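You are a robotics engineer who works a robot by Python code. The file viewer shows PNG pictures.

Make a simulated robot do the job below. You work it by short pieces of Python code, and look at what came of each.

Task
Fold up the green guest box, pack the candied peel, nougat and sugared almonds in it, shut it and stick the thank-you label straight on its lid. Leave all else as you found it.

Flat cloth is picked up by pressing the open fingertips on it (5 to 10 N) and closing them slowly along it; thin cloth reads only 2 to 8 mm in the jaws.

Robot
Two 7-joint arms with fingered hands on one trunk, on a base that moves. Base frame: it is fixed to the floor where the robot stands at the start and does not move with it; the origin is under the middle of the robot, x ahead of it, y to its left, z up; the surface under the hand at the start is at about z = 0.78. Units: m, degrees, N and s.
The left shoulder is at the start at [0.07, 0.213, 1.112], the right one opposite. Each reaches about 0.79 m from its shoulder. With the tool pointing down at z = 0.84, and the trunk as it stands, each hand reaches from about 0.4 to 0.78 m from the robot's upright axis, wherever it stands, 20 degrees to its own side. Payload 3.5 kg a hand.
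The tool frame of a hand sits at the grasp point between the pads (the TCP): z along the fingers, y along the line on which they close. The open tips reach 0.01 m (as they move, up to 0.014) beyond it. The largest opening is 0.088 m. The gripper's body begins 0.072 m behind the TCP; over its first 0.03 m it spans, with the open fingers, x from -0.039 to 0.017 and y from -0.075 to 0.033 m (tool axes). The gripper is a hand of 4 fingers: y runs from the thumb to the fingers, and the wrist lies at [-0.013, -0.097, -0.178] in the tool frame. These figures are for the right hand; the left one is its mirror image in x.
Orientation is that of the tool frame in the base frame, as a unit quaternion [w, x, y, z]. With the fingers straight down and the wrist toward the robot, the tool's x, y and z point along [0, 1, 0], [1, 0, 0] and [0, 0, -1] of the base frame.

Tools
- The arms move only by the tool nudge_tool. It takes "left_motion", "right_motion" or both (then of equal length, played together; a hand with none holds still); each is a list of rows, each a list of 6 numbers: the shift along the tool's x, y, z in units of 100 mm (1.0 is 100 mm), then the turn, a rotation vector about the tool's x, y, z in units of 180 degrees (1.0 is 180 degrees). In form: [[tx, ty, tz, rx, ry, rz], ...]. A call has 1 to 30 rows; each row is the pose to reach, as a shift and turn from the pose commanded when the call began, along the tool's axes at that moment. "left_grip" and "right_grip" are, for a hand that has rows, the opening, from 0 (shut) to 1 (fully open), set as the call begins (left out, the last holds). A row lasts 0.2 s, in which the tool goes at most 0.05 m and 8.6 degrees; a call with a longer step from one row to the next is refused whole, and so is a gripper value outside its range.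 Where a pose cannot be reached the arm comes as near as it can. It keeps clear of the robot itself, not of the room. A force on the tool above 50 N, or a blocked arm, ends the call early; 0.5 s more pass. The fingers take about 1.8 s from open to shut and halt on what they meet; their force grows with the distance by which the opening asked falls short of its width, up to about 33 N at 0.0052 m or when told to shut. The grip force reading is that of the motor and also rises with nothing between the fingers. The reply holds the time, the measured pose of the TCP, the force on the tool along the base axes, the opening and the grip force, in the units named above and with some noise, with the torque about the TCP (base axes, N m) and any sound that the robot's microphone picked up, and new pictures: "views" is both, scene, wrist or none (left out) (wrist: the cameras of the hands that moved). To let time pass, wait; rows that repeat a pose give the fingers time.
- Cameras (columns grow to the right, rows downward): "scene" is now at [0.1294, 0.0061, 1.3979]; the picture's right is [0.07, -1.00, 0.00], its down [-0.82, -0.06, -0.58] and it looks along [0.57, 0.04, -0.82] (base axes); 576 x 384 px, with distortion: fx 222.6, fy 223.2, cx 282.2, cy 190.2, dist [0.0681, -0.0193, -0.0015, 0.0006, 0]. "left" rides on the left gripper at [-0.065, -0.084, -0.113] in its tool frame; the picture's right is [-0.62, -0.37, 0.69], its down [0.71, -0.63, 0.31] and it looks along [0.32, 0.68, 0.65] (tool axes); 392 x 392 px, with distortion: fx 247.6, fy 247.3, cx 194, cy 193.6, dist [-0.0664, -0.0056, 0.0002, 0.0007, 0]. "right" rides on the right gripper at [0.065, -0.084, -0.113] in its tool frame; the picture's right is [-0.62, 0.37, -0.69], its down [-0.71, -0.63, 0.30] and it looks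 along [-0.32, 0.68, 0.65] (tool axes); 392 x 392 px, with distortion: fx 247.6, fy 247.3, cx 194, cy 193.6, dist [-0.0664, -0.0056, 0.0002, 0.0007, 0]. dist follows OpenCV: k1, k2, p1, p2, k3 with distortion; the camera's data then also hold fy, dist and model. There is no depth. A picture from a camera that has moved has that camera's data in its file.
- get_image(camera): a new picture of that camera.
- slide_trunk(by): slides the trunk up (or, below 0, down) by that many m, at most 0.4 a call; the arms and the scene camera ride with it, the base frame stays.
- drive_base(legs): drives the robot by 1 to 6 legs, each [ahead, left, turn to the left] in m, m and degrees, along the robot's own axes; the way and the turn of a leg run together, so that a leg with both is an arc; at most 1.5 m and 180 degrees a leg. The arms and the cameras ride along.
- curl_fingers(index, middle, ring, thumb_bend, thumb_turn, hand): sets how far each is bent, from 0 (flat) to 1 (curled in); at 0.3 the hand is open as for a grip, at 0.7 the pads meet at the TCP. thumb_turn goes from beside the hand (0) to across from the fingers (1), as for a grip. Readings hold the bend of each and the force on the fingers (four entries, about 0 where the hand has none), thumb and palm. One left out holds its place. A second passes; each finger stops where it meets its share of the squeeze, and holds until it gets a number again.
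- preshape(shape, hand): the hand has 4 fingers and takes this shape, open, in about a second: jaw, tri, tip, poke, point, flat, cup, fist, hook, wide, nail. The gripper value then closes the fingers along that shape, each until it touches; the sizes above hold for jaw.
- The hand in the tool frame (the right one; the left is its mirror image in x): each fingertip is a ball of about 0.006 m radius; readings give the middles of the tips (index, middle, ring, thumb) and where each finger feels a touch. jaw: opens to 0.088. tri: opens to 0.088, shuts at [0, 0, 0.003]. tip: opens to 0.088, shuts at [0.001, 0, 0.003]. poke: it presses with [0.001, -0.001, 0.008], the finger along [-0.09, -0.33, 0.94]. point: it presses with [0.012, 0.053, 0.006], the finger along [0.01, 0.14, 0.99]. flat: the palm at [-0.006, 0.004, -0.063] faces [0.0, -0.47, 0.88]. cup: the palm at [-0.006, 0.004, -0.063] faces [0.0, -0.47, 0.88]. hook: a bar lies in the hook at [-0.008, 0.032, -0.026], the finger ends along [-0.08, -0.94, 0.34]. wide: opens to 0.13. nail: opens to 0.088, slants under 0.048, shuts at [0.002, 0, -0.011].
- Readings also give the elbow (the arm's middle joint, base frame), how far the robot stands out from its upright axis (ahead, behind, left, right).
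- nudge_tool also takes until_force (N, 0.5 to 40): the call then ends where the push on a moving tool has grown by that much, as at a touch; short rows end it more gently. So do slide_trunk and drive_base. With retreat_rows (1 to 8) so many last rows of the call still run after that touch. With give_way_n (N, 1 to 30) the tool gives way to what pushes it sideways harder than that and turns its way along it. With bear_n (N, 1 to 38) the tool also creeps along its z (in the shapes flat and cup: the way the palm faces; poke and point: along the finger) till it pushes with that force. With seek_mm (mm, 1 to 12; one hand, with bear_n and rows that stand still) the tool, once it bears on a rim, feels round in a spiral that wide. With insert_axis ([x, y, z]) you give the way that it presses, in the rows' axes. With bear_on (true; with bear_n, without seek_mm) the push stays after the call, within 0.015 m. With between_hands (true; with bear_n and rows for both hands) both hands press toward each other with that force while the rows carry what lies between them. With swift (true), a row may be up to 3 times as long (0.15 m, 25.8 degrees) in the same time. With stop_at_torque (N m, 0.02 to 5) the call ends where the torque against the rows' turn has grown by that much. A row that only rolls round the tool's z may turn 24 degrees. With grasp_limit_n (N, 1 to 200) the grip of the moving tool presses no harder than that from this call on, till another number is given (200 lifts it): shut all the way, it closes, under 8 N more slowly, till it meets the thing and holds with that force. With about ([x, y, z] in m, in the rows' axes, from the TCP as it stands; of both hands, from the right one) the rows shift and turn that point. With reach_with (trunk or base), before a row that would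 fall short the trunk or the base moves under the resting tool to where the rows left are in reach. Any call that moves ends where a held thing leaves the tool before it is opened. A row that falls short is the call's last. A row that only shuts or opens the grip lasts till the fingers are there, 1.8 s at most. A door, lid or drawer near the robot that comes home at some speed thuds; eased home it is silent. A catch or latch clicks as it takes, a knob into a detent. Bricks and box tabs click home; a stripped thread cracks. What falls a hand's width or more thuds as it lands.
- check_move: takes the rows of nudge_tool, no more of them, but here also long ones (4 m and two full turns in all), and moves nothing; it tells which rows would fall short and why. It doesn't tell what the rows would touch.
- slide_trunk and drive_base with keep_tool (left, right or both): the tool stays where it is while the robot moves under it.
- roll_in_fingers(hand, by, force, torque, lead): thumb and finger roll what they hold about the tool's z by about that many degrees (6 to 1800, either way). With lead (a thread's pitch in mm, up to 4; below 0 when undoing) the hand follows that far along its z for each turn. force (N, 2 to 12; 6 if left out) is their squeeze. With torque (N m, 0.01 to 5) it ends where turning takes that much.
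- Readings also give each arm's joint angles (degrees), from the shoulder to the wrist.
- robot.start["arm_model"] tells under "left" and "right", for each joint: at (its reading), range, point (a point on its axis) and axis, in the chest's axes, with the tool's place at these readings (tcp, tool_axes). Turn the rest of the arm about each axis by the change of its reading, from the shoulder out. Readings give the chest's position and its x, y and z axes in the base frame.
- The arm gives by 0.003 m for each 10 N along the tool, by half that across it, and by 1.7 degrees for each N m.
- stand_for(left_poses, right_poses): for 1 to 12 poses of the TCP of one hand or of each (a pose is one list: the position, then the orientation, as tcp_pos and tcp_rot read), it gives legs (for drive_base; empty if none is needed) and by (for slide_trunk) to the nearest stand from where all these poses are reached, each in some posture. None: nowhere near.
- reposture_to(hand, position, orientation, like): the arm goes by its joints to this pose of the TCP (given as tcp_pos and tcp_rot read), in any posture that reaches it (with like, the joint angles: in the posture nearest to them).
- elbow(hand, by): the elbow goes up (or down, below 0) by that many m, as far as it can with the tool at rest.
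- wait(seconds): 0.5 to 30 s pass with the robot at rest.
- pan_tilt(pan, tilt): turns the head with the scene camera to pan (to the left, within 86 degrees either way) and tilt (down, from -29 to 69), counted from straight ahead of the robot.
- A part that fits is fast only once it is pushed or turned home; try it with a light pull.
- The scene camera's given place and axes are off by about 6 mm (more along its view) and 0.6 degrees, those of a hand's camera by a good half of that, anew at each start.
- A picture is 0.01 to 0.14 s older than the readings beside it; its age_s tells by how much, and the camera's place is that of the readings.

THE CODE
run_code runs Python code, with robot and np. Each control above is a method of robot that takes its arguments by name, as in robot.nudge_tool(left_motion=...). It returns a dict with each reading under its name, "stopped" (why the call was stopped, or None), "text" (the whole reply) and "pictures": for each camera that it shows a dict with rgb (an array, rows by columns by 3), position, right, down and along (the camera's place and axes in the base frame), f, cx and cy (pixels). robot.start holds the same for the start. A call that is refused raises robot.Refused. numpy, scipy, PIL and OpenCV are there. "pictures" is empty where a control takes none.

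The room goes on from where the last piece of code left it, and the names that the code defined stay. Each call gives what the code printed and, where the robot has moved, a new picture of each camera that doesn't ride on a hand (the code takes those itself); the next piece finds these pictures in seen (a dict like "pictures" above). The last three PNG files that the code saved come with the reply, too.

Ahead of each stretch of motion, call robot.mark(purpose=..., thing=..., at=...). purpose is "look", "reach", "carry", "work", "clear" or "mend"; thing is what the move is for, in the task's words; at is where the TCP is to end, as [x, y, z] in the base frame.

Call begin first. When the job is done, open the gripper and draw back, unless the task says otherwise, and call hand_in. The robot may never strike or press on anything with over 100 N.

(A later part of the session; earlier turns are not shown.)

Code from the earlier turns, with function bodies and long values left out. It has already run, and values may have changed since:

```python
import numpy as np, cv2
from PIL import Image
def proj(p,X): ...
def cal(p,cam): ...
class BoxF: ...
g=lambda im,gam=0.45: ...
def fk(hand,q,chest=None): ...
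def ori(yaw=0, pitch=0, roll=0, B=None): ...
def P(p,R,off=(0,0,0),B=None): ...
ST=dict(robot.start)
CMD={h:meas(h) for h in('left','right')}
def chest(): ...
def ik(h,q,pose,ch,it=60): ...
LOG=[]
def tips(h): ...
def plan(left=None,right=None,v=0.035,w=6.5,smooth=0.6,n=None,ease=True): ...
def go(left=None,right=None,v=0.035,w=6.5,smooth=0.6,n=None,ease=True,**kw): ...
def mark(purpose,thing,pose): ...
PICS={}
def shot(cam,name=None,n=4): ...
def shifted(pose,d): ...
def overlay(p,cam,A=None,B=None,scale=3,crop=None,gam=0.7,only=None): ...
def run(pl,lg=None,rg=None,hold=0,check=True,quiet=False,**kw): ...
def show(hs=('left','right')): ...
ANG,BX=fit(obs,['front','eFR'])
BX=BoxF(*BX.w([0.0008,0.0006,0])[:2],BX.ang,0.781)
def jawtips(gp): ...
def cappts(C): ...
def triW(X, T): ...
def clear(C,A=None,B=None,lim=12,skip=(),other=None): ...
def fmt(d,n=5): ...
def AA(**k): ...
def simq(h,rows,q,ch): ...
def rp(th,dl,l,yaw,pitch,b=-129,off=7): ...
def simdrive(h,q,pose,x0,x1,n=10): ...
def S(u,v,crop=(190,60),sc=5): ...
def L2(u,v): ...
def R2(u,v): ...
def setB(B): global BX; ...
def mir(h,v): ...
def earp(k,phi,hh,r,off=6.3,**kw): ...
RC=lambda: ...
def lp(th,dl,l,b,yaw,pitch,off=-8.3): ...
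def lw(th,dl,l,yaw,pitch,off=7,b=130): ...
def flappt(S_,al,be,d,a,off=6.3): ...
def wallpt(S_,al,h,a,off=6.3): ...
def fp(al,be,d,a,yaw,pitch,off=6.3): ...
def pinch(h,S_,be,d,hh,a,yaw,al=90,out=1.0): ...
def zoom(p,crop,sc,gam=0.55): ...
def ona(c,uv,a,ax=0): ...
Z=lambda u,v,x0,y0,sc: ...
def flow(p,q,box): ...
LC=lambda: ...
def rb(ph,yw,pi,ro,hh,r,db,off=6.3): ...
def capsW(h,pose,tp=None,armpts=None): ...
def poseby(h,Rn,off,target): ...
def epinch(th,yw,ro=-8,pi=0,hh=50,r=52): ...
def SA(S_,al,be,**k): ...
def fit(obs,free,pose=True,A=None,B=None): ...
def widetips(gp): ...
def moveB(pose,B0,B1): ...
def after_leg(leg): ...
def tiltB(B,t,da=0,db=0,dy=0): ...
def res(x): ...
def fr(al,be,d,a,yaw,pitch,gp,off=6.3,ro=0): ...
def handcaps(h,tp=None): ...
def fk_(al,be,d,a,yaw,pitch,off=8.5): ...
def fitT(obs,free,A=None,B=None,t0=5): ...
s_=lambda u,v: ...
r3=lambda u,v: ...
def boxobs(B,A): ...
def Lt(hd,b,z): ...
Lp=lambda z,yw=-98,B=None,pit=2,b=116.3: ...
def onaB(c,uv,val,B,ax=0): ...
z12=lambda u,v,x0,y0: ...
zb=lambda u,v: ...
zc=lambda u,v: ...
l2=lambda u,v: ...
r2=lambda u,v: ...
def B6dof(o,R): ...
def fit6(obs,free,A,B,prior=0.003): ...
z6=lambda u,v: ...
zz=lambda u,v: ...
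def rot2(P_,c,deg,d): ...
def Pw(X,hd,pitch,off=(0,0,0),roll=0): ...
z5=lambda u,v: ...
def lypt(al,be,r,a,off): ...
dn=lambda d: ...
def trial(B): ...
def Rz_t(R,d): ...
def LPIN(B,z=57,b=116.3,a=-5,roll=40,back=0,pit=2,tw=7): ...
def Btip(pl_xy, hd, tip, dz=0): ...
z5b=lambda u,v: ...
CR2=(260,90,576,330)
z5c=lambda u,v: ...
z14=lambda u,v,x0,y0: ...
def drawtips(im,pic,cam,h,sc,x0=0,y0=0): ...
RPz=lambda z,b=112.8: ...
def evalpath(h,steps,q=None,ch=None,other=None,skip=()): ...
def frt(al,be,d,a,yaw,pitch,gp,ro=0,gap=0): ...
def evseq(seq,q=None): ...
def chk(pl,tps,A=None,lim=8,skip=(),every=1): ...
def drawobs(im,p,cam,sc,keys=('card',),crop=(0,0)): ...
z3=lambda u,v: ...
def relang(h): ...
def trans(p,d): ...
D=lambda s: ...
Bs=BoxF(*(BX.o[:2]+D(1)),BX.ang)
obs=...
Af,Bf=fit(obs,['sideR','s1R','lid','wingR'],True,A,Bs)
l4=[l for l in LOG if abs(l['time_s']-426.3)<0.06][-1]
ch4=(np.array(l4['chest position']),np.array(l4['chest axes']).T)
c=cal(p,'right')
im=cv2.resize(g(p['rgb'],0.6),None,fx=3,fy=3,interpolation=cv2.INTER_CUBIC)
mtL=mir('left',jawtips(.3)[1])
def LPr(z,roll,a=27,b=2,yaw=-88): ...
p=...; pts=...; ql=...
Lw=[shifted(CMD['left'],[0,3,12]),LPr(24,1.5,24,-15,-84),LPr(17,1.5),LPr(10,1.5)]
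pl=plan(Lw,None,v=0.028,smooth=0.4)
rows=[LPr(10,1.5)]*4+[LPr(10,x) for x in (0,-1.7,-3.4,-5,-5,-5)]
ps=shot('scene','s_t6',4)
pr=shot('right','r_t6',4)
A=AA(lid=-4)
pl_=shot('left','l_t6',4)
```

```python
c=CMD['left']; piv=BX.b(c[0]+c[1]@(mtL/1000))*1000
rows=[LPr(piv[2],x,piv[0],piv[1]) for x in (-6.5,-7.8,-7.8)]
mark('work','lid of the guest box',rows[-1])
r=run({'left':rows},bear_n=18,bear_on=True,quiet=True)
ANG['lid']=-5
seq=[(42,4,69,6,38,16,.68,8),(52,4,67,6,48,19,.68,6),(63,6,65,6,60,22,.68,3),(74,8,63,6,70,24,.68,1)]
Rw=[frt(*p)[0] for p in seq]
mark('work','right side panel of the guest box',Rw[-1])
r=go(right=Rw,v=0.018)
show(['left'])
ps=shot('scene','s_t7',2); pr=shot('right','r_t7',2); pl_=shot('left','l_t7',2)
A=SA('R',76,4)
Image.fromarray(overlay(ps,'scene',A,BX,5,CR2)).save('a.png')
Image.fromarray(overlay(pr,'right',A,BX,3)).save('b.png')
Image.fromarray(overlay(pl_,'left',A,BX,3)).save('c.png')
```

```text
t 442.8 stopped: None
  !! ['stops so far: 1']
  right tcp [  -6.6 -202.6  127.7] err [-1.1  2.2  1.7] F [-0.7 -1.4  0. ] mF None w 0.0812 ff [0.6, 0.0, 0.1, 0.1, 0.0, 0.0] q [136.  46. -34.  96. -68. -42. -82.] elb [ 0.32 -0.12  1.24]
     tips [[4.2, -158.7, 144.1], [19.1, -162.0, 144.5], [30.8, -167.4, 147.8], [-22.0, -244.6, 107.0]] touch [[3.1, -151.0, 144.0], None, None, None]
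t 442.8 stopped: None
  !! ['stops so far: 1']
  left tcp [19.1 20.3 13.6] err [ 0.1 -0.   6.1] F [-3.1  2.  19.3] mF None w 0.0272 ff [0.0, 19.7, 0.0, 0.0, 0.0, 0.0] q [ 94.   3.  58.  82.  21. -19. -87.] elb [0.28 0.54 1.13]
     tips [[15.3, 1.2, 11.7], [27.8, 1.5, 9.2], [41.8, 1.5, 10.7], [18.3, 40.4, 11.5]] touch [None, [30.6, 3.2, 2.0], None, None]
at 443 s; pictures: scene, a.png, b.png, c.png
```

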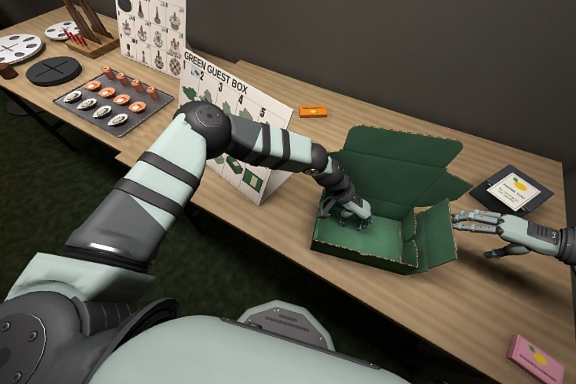

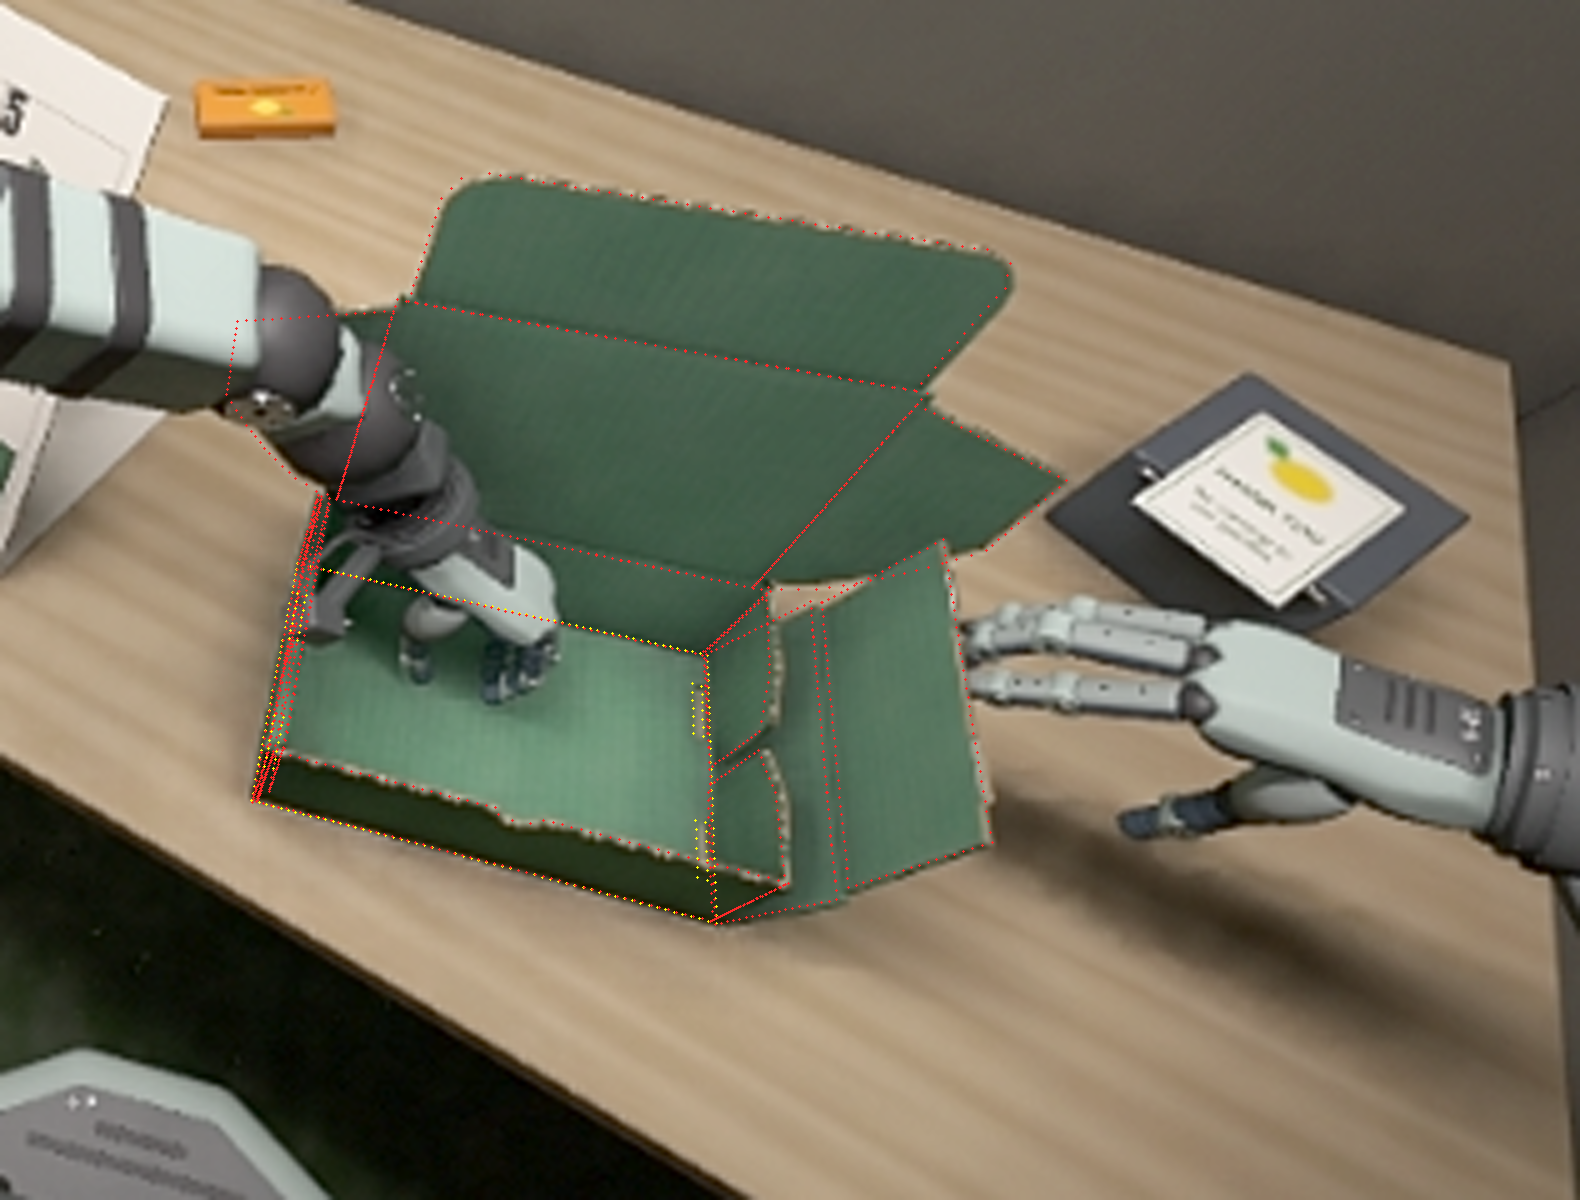

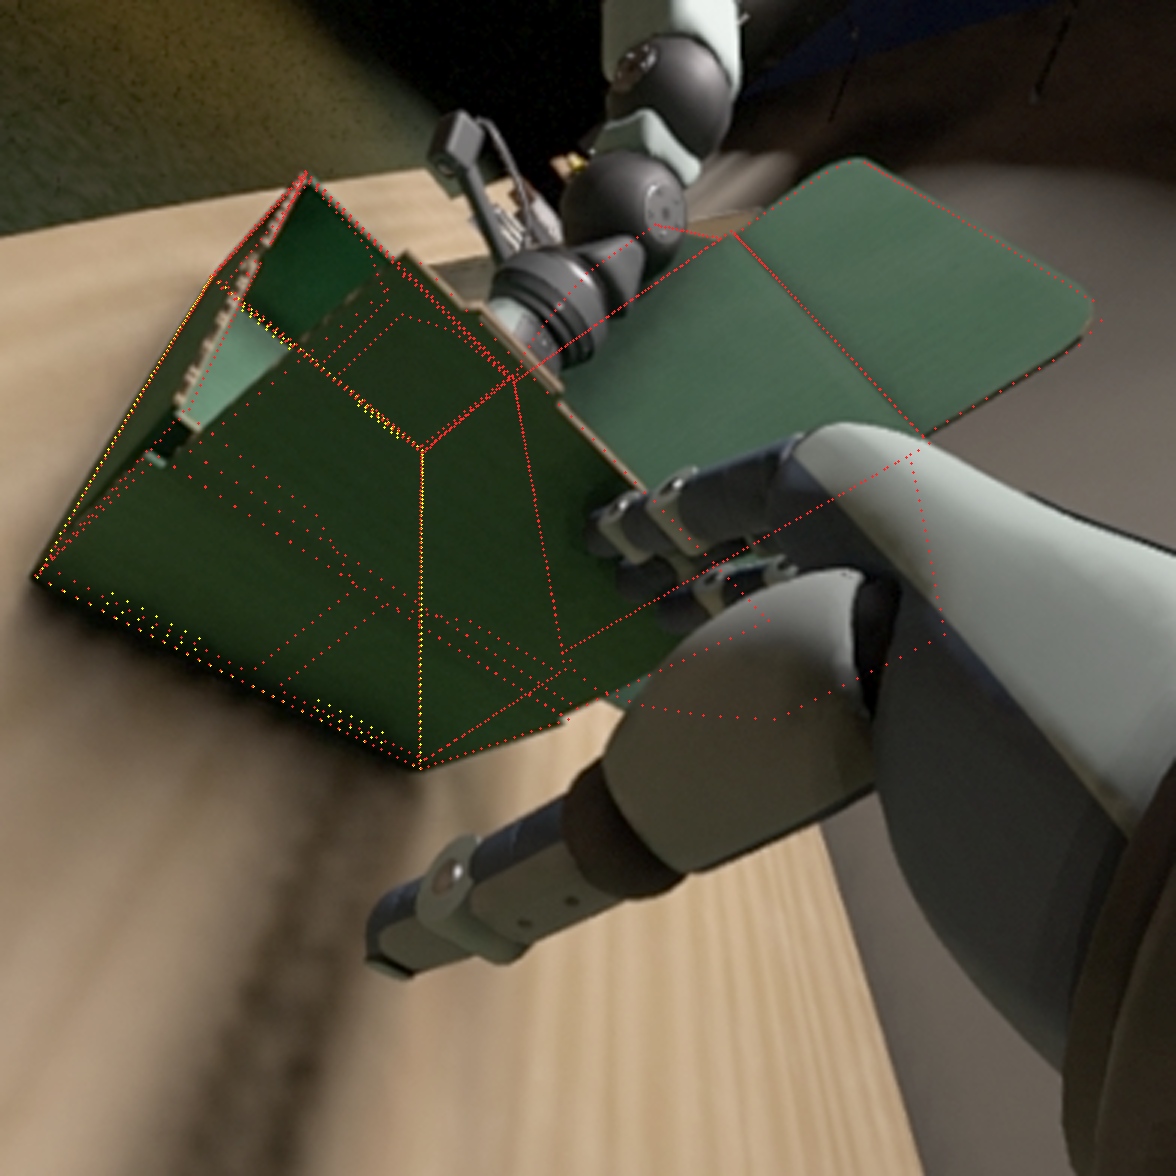

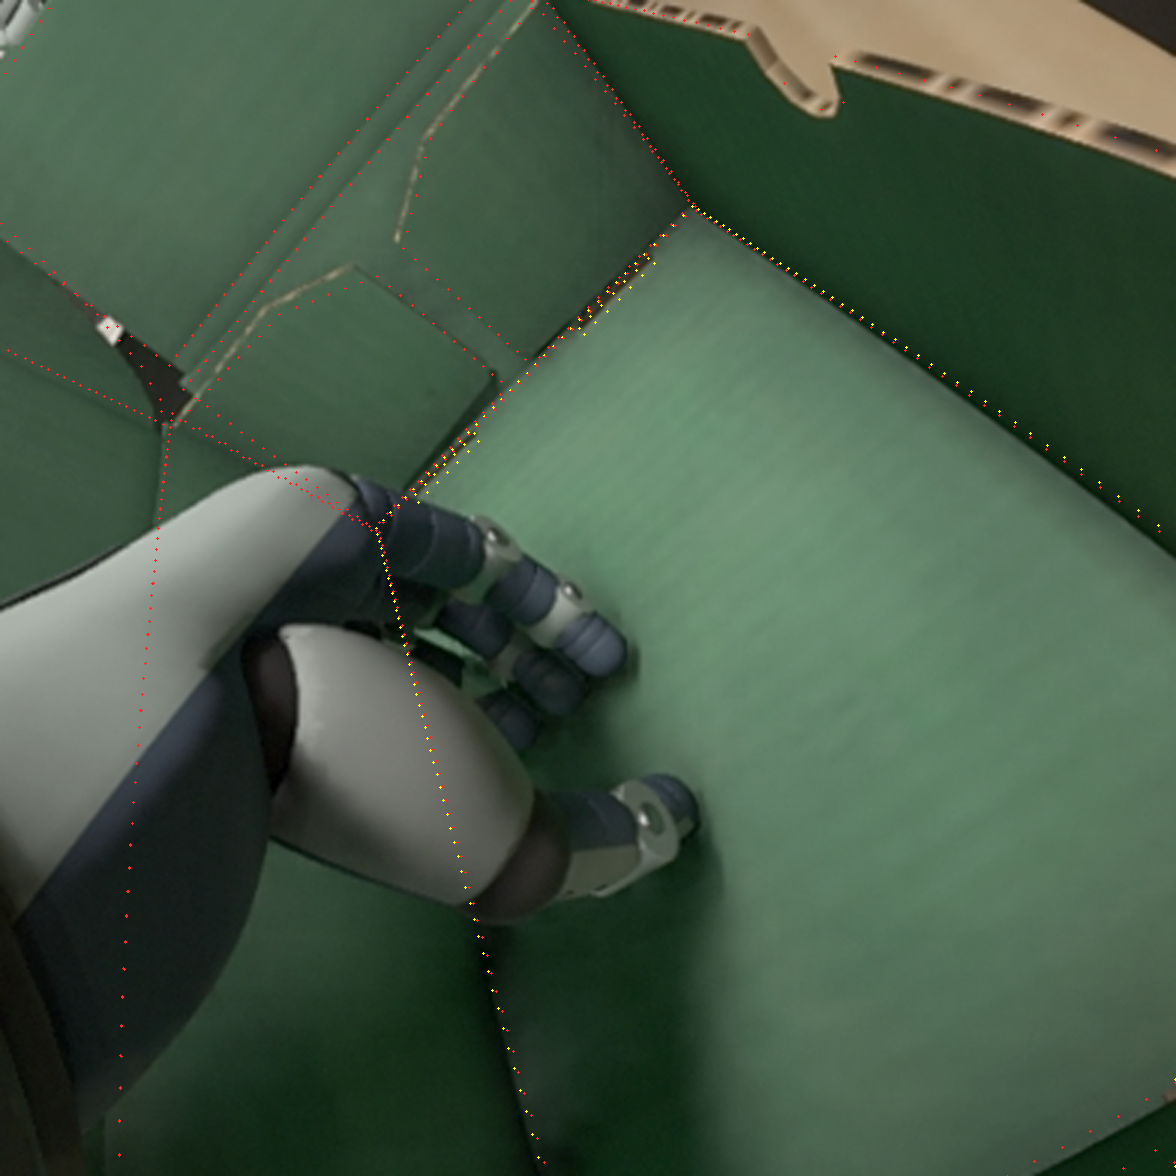

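```python
seq=[(89,18,60,6,78,26,.68,0),(91,42,62,8,82,27,.68,0),(91,62,61,8,85,28,.6,0)]
Rw=[frt(*p)[0] for p in seq]
q,st=evseq(seq+[(91,90,59,4,86,27,.53,0)],ST['right_joint angles'])
for p,tp,A,nm in st: print(fmt(clear(capsW('right',p,tp),A,None,5,(),LC())))
mark('work','right inner flap of the guest box',Rw[-1])
r=go(right=Rw,v=0.014,rg=0.6)
show(['left'])
ps=shot('scene','s_t8',2); pr=shot('right','r_t8',2); pl_=shot('left','l_t8',2)
A=SA('R',91,62)
Image.fromarray(overlay(ps,'scene',A,BX,5,CR2)).save('a.png')
Image.fromarray(overlay(pr,'right',A,BX,3)).save('b.png')
Image.fromarray(overlay(pl_,'left',A,BX,3)).save('c.png')
```

```text
(89, 18, 60, 6, 78, 26, 0.68, 0) off6 e0.0000 mg 16 [130  43 -25  96 -68 -43 -84] ymin -0.146 s2R/idx3:0 s2R/mid3:2 s2R/ring3:7 s2R/idx2:8
(91, 42, 62, 8, 82, 27, 0.68, 0) off6 e0.0000 mg 16 [126  41 -19  95 -68 -42 -85] ymin -0.118 s2R/idx3:0 s2R/mid3:1 s2R/ring3:5
(91, 62, 61, 8, 85, 28, 0.6, 0) off6 e0.0000 mg 16 [121  40 -15  94 -68 -42 -86] ymin -0.100 s2R/mid3:0 s2R/idx3:0 s2R/ring3:4
(91, 90, 59, 4, 86, 27, 0.53, 0) off6 e0.0000 mg 17 [116  37 -13  94 -67 -39 -89] ymin -0.086 sideR/th3:-0 s2R/mid3:-0 eBR/th3:0 s2R/idx3:0 sideR/th2:2
s2R/idx3:0 s2R/mid3:2
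s2R/idx3:0 s2R/mid3:1 s2R/ring3:5
s2R/mid3:0 s2R/idx3:0 s2R/ring3:4
sideR/th3:-0 s2R/mid3:-0 eBR/th3:0 s2R/idx3:0 sideR/th2:2
t 445.8 stopped: None
  !! ['stops so far: 1']
  right tcp [   9.4 -104.6  105.3] err [-0.   0.6  3.3] F [-0.1 -0.8  1.6] mF None w 0.0775 ff [0.0, 1.7, 0.1, 0.1, 0.0, 0.0] q [122.  39. -16.  95. -68. -41. -86.] elb [ 0.36 -0.07  1.22]
     tips [[7.8, -61.3, 123.9], [21.8, -65.6, 123.0], [36.0, -67.3, 126.1], [4.9, -144.0, 81.5]] touch [None, [19.5, -59.7, 118.6], None, None]
t 445.8 stopped: None
  !! ['stops so far: 1']
  left tcp [19.2 20.6 13.6] err [0.2 0.3 6.1] F [-1.   2.3 18.9] mF None w 0.0279 ff [0.0, 18.8, 0.0, 0.0, 0.1, 0.0] q [ 95.   3.  58.  82.  21. -19. -87.] elb [0.28 0.54 1.13]
     tips [[15.4, 1.5, 11.6], [28.0, 1.8, 9.1], [41.9, 1.8, 10.7], [18.3, 40.7, 11.5]] touch [None, [31.7, 3.8, 1.8], None, None]
at 446 s; pictures: scene, a.png, b.png, c.png
```

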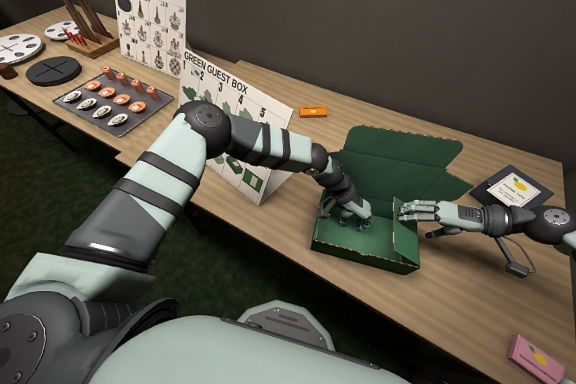

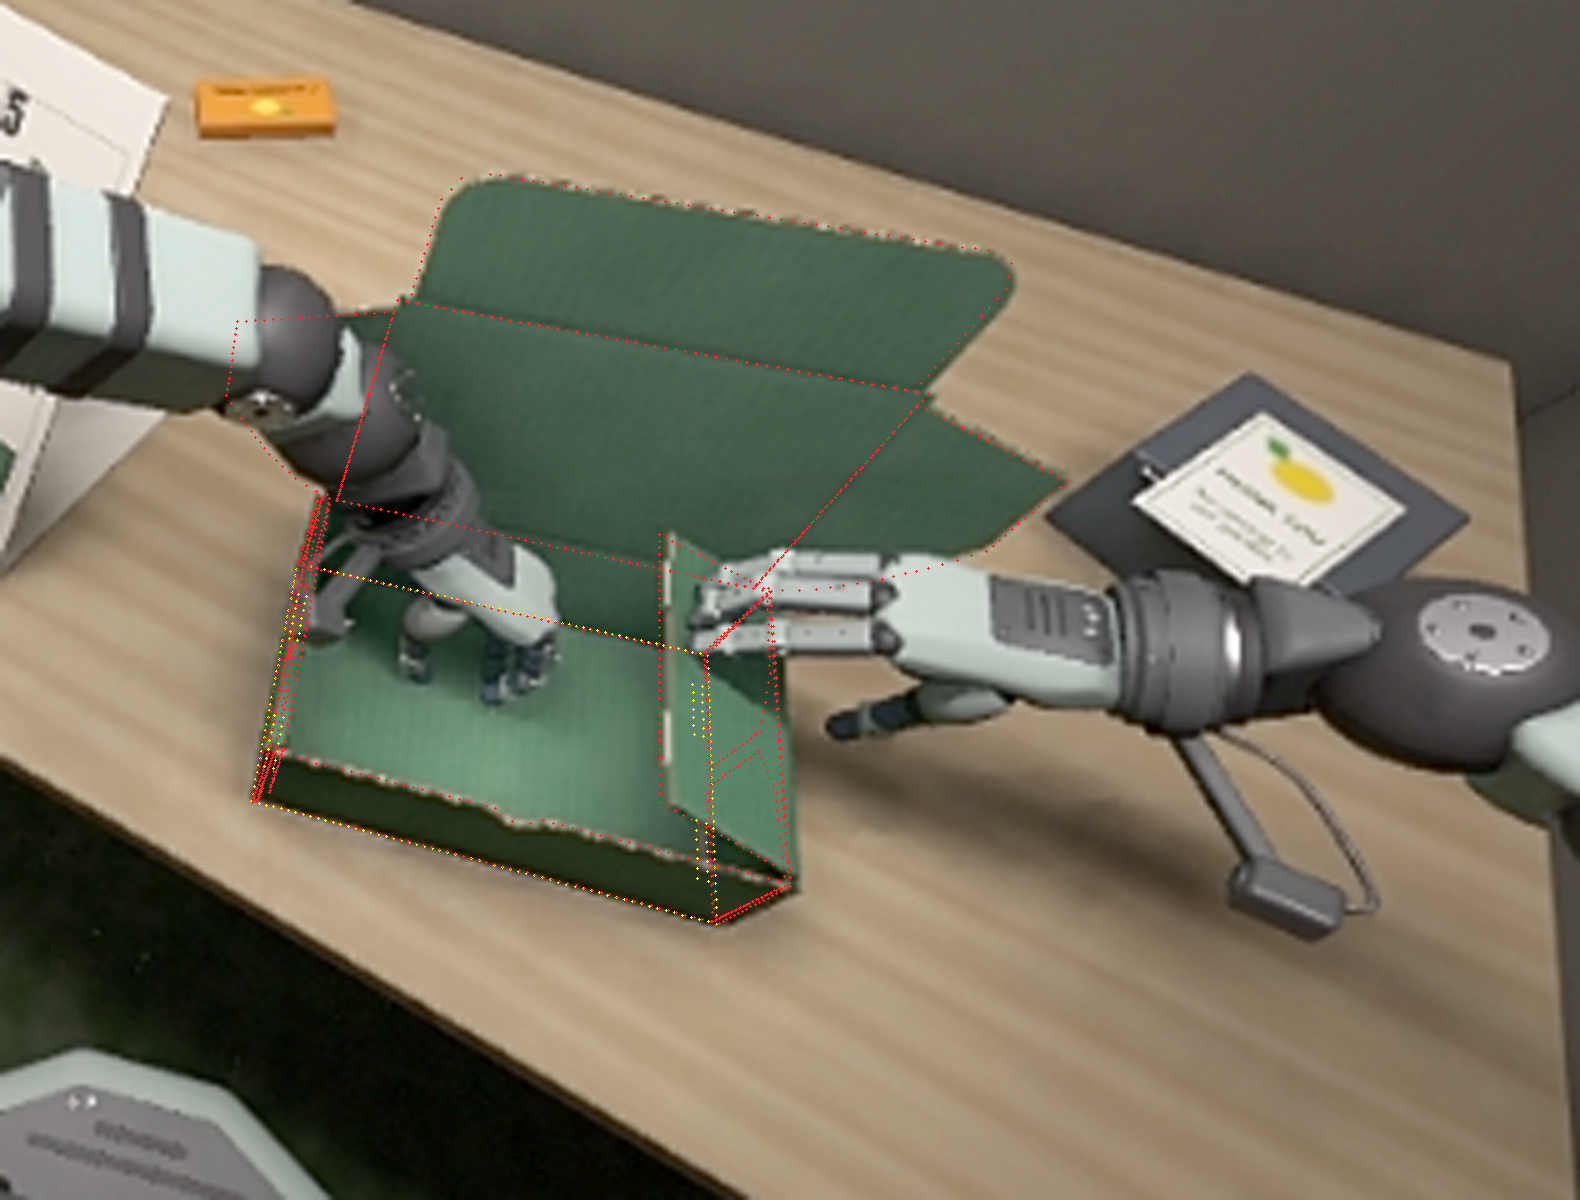

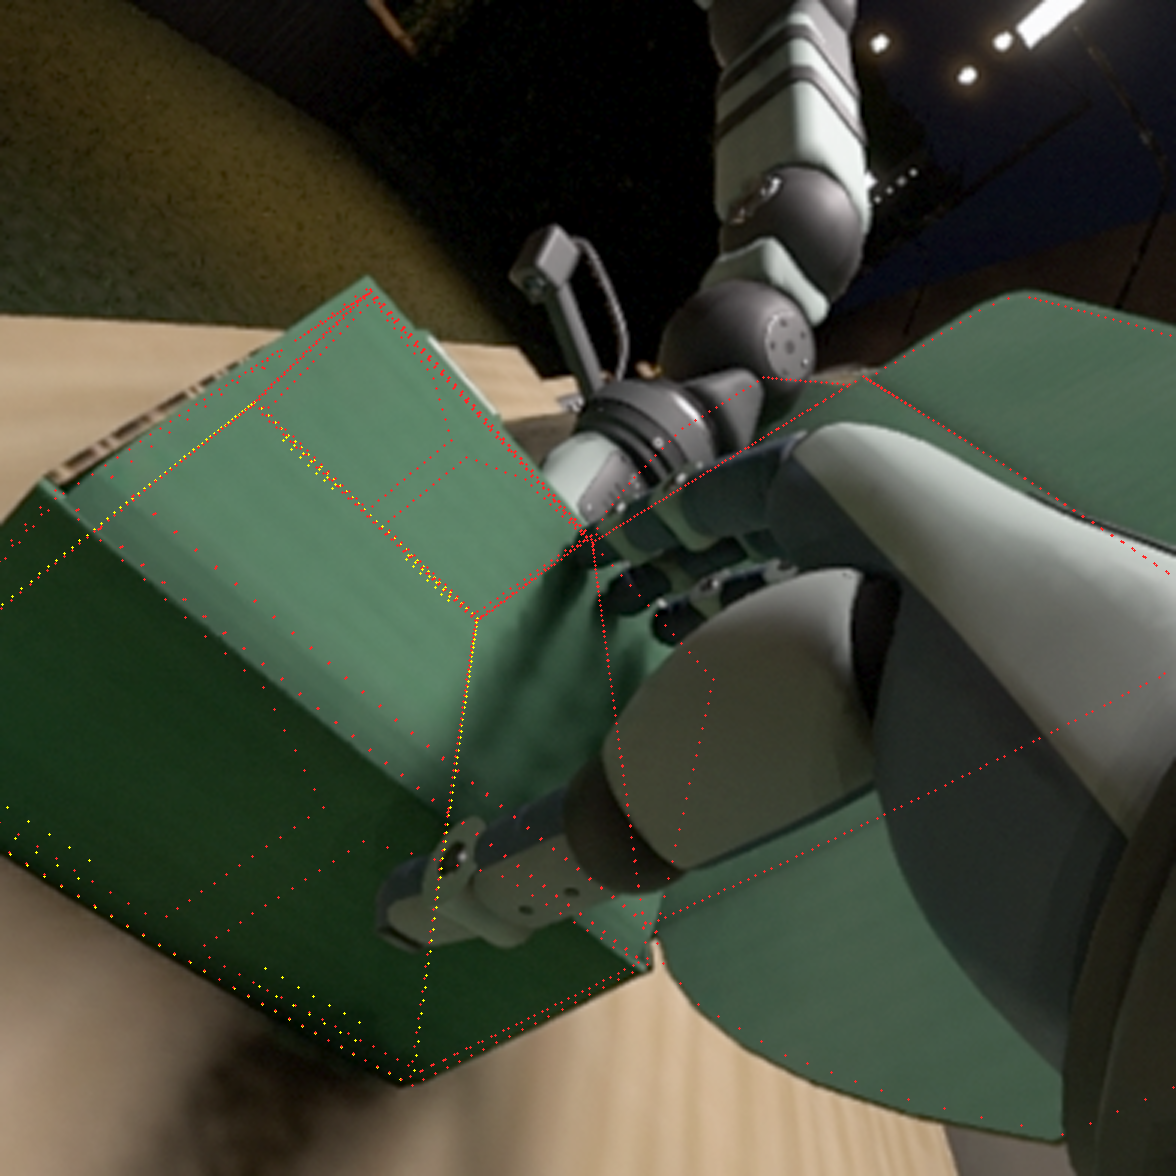

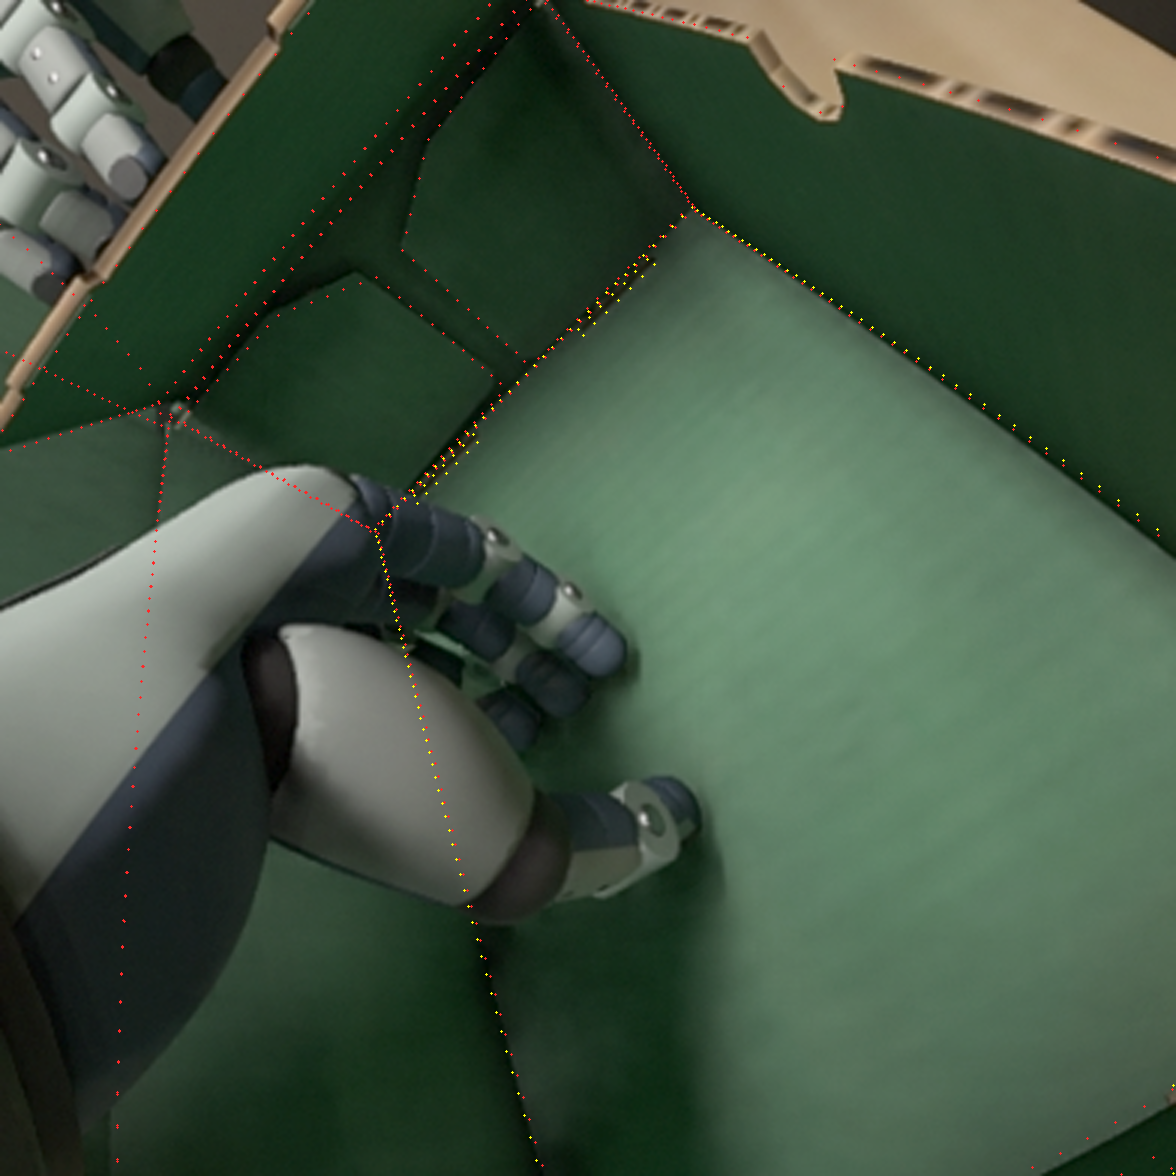

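```python
def pinchW(be,d,hh,a=4,yaw=87,al=90,out=0.3):
    f=flappt('R',al,be,d,a); t=wallpt('R',al,hh,a,6.3+out); v=f-t; L=np.hypot(v[1],v[2]); pitch=np.degrees(np.arctan2(v[2],abs(v[1])))
    gp=np.clip((L/abs(np.sin(np.radians(yaw)))-12)/130,0,1)
    return P(t,ori(yaw,pitch),widetips(gp)[3]),gp,pitch
def pics(tag,A,n=2):
    ps=shot('scene','s_'+tag,n); pr=shot('right','r_'+tag,n); pl_=shot('left','l_'+tag,n)
    Image.fromarray(overlay(ps,'scene',A,BX,5,CR2)).save('a.png')
    Image.fromarray(overlay(pr,'right',A,BX,3)).save('b.png')
    Image.fromarray(overlay(pl_,'left',A,BX,3)).save('c.png')
Rw=[frt(91,76,60,6,86,28,.56,0)[0],frt(90,90,59,4,87,27,.53,0)[0]]
p113,g113,pt_=pinchW(113,54,50); print(g113,pt_)
mark('work','right inner flap of the guest box',p113)
r=go(right=Rw,v=0.012,rg=0.53)
r=go(right=[p113],n=4,rg=float(g113))
c=CMD['left']; piv=BX.b(c[0]+c[1]@(mtL/1000))*1000
r=run({'left':[LPr(piv[2],x,piv[0],piv[1]) for x in (-5,-2,0,0)]},bear_n=16,bear_on=True)
ANG['lid']=2
show(['right'])
pics('t9',SA('R',90,113))
```

```text
0.4433377801488975 15.189538665631138
t 447.1 stopped: None
  !! ['stops so far: 1']
  right tcp [  8.5 -92.4  79. ] err [1.5 0.9 2.1] F [ 0.2 -0.6  0.1] mF None w 0.0691 ff [0.1, 1.4, 0.1, 0.0, 0.0, 0.1] q [117.  36. -14.  94. -67. -39. -89.] elb [ 0.37 -0.06  1.2 ]
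     tips [[5.7, -54.0, 95.1], [19.7, -55.9, 94.2], [33.6, -56.9, 97.2], [6.8, -130.4, 57.7]] touch [None, [17.2, -51.0, 87.9], None, None]
t 448.4 stopped: None
  !! ['stops so far: 1']
  right tcp [  5.9 -97.6  66.5] err [ 0.2 -2.2  3. ] F [ 0.4 -1.7  2.5] mF None w 0.0507 ff [0.9, 0.9, 0.0, 0.0, 3.9, 0.1] q [122.  27. -20. 100. -60. -32. -93.] elb [ 0.37 -0.01  1.24]
     tips [[2.4, -66.9, 71.5], [16.8, -66.2, 71.6], [30.6, -71.3, 74.0], [5.6, -128.7, 56.4]] touch [[2.0, -68.3, 66.8], [20.5, -64.8, 65.1], None, [4.7, -123.7, 55.0]]
t 449.4 stopped: None
  !! ['stops so far: 1']
  left tcp [17.9 22.9 13.5] err [-0.2  0.4  4.9] F [-1.7  2.3 16.3] mF None w 0.028 ff [0.0, 15.7, 0.0, 0.0, 0.3, 0.0] q [ 97.   3.  57.  88.  20.  -8. -88.] elb [0.28 0.54 1.14]
     tips [[14.6, 3.8, 10.7], [27.5, 3.8, 10.4], [41.0, 4.3, 13.2], [17.2, 43.1, 11.7]] touch [None, [26.3, 4.1, 3.3], None, None]
t 449.4 stopped: None
  !! ['stops so far: 1']
  right tcp [  5.4 -97.4  66. ] err [-0.4 -2.1  2.5] F [ 0.3 -1.2  1.8] mF None w 0.0523 ff [0.3, 0.1, 1.3, 0.1, 1.4, 0.0] q [122.  27. -20. 101. -60. -32. -93.] elb [ 0.38 -0.01  1.23]
     tips [[2.7, -65.1, 71.7], [16.2, -66.0, 71.2], [30.0, -71.2, 73.5], [2.7, -130.3, 55.8]] touch [None, None, [33.2, -70.9, 66.8], [4.0, -123.4, 54.8]]
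at 449 s; pictures: scene, a.png, b.png, c.png
```

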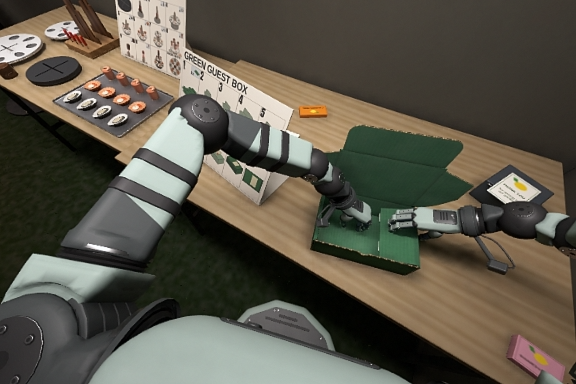

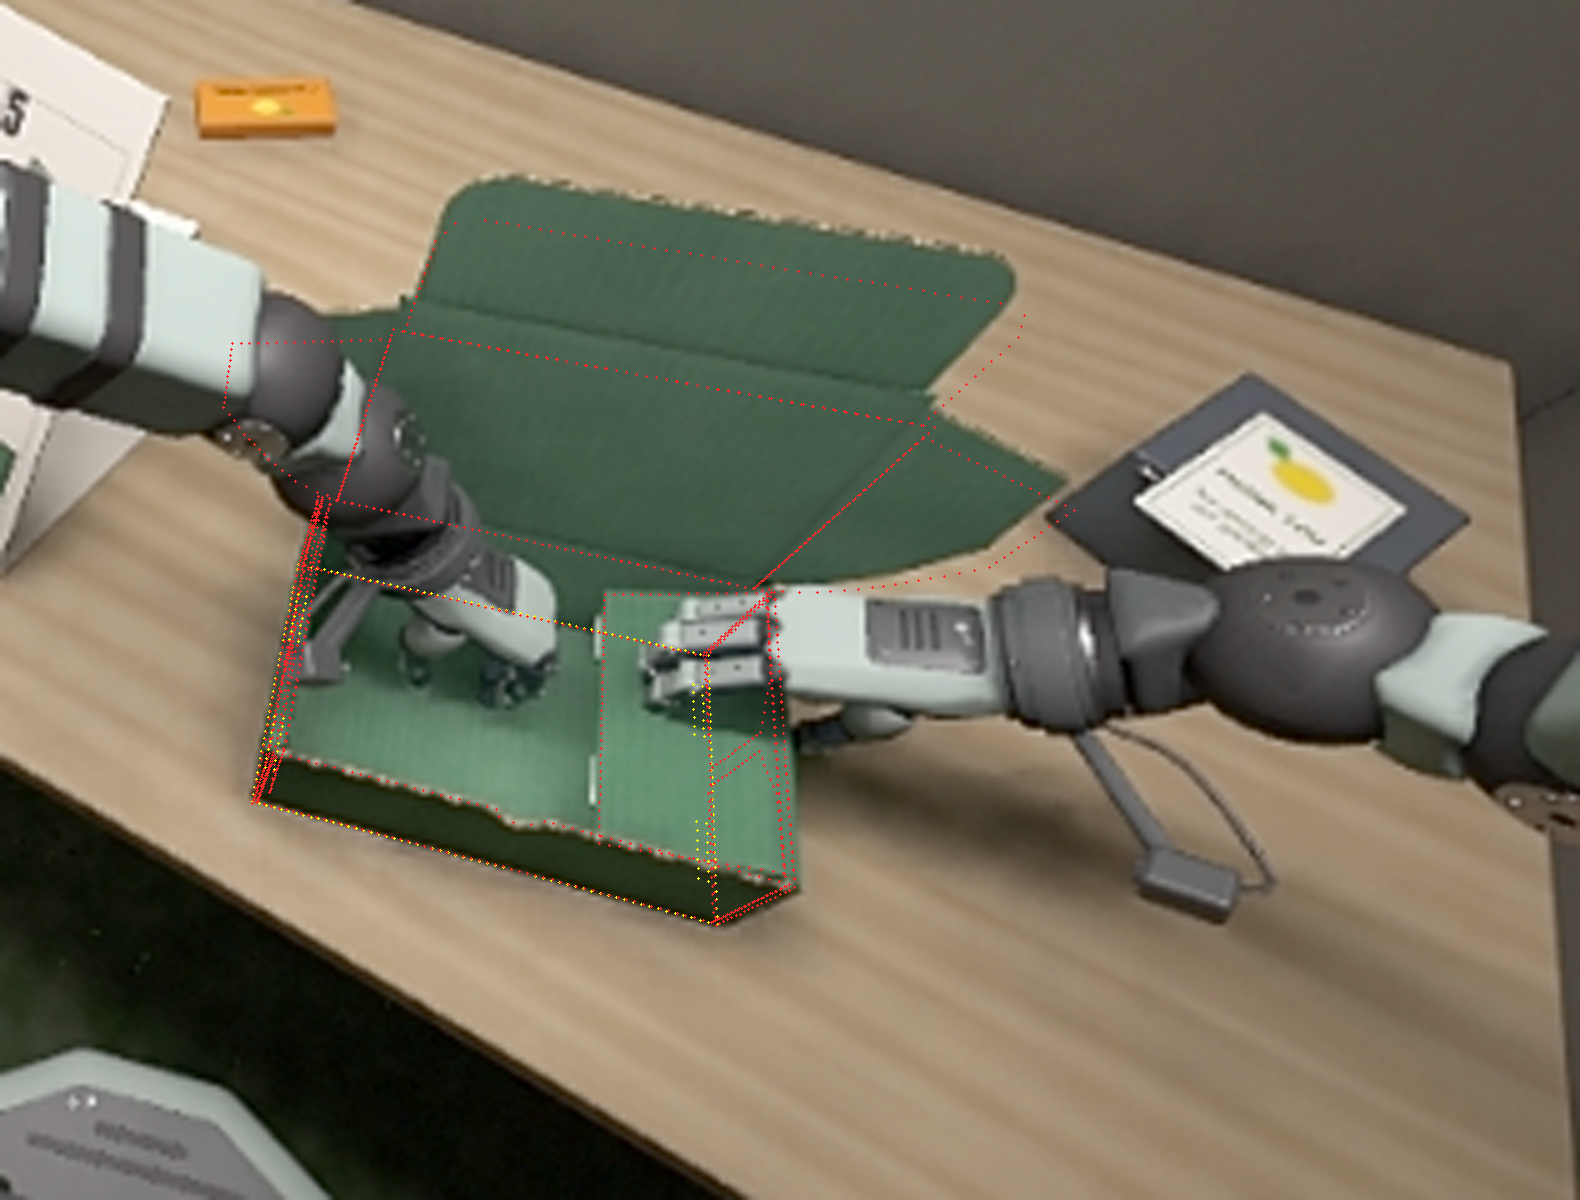

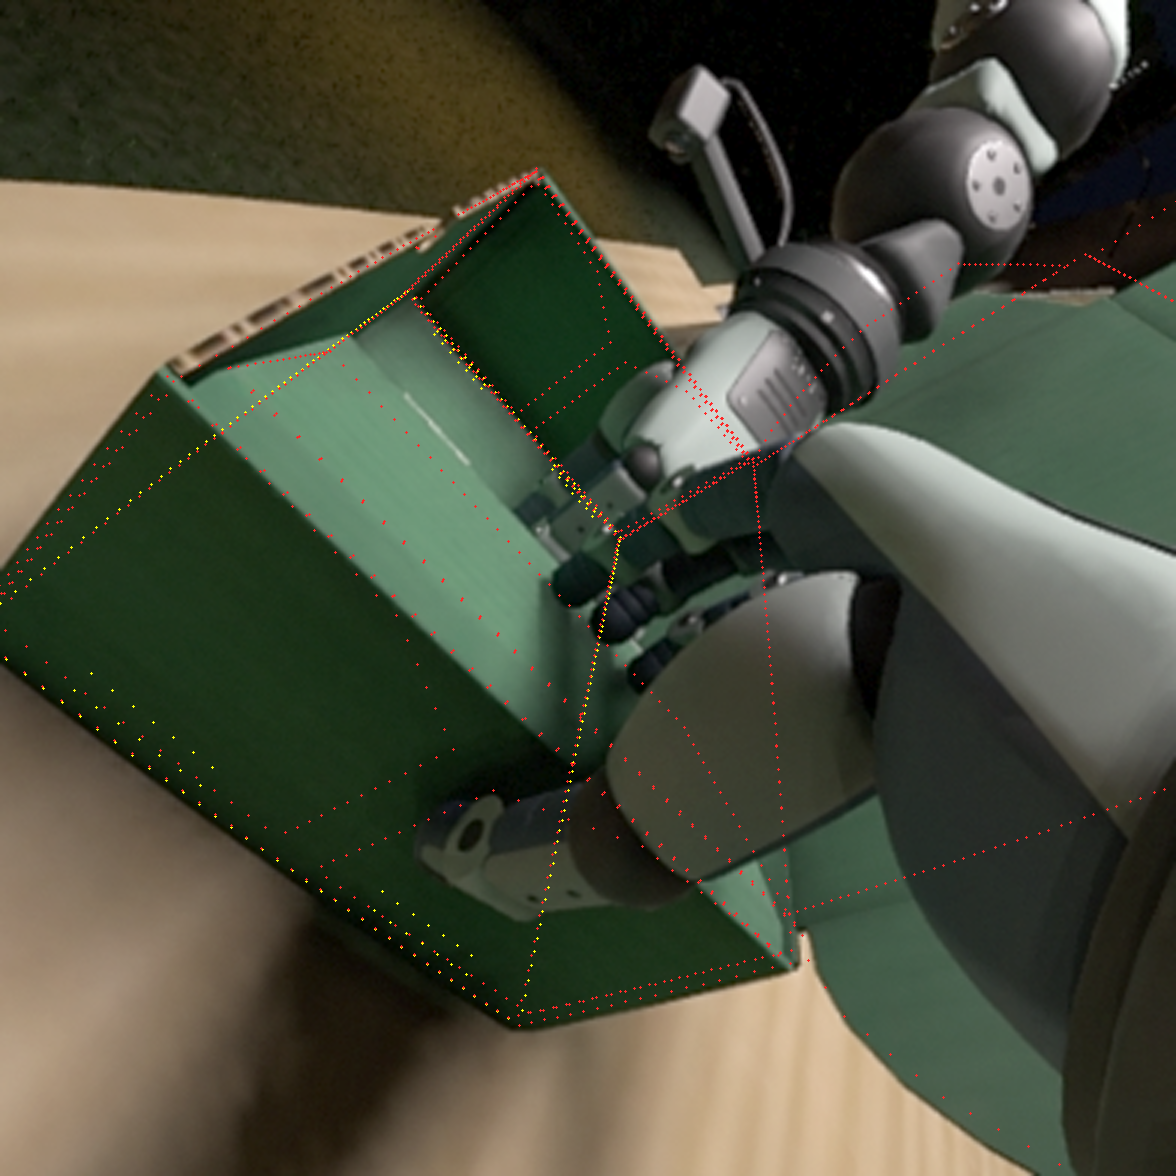

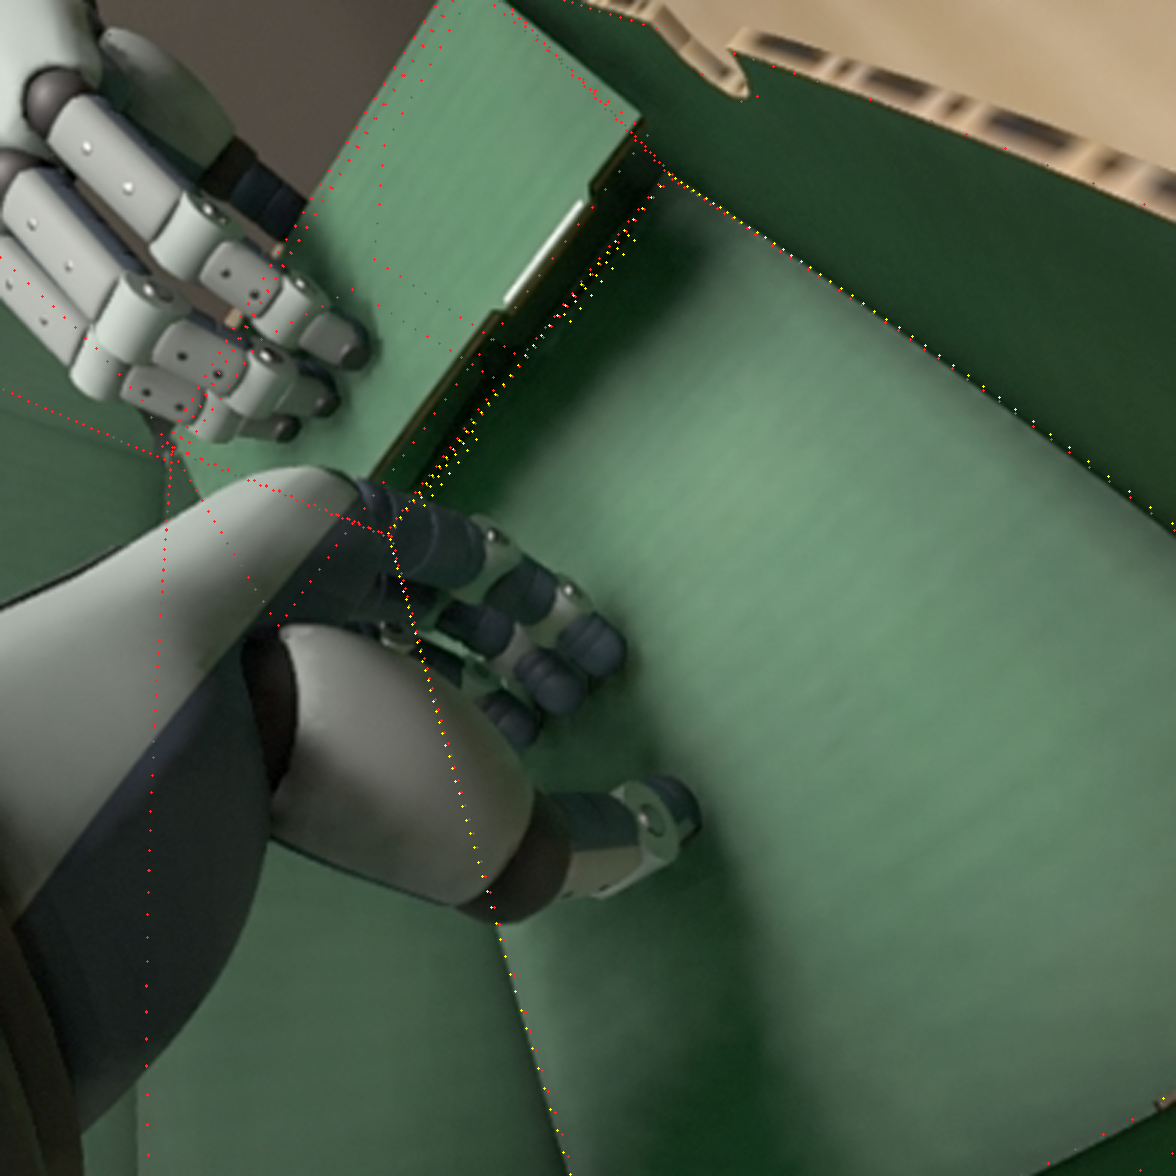

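```python
ANG['lid']=-5
for be,d,hh,n in [(128,50,50,3),(146,43,47,3),(163,37,46,3)]:
    p,gp,pt_=pinchW(be,d,hh,out=1.8)
    r=go(right=[p],n=n,rg=float(gp),grasp_limit_n=14,quiet=(be<160))
    if r['stopped']: break
show(['left'])
pics('t10',SA('R',90,163))
Image.fromarray(zoom(PICS['l_t10'],(110,20,260,190),7,0.5)).save('a.png')
```

```text
t 452.9 stopped: None
  !! ['stops so far: 1']
  right tcp [   4.7 -110.9   51.5] err [-0.2  1.   1. ] F [-0.  -2.   0.3] mF None w 0.0253 ff [2.8, 1.1, 0.0, 0.1, 5.8, 0.0] q [125.  16. -24. 106. -51. -26. -94.] elb [0.37 0.04 1.26]
     tips [[0.8, -95.0, 47.8], [15.0, -94.7, 49.5], [28.7, -92.5, 51.6], [4.1, -124.6, 50.4]] touch [[0.2, -98.5, 47.3], [16.0, -99.3, 47.5], None, [4.2, -121.1, 50.2]]
t 452.9 stopped: None
  !! ['stops so far: 1']
  left tcp [17.1 20.4 13.7] err [-1.  -2.1  5.1] F [-1.7  3.1 14.6] mF None w 0.0294 ff [2.0, 11.2, 0.1, 0.0, 1.5, 0.0] q [ 97.   3.  57.  88.  20.  -8. -88.] elb [0.28 0.54 1.14]
     tips [[13.8, 1.4, 10.9], [26.7, 1.1, 10.5], [40.2, 1.8, 13.2], [16.5, 41.2, 11.8]] touch [[9.9, 1.5, 4.3], [26.2, 2.6, 4.6], None, [13.0, 43.3, 4.0]]
at 453 s; pictures: scene, b.png, c.png, a.png
```

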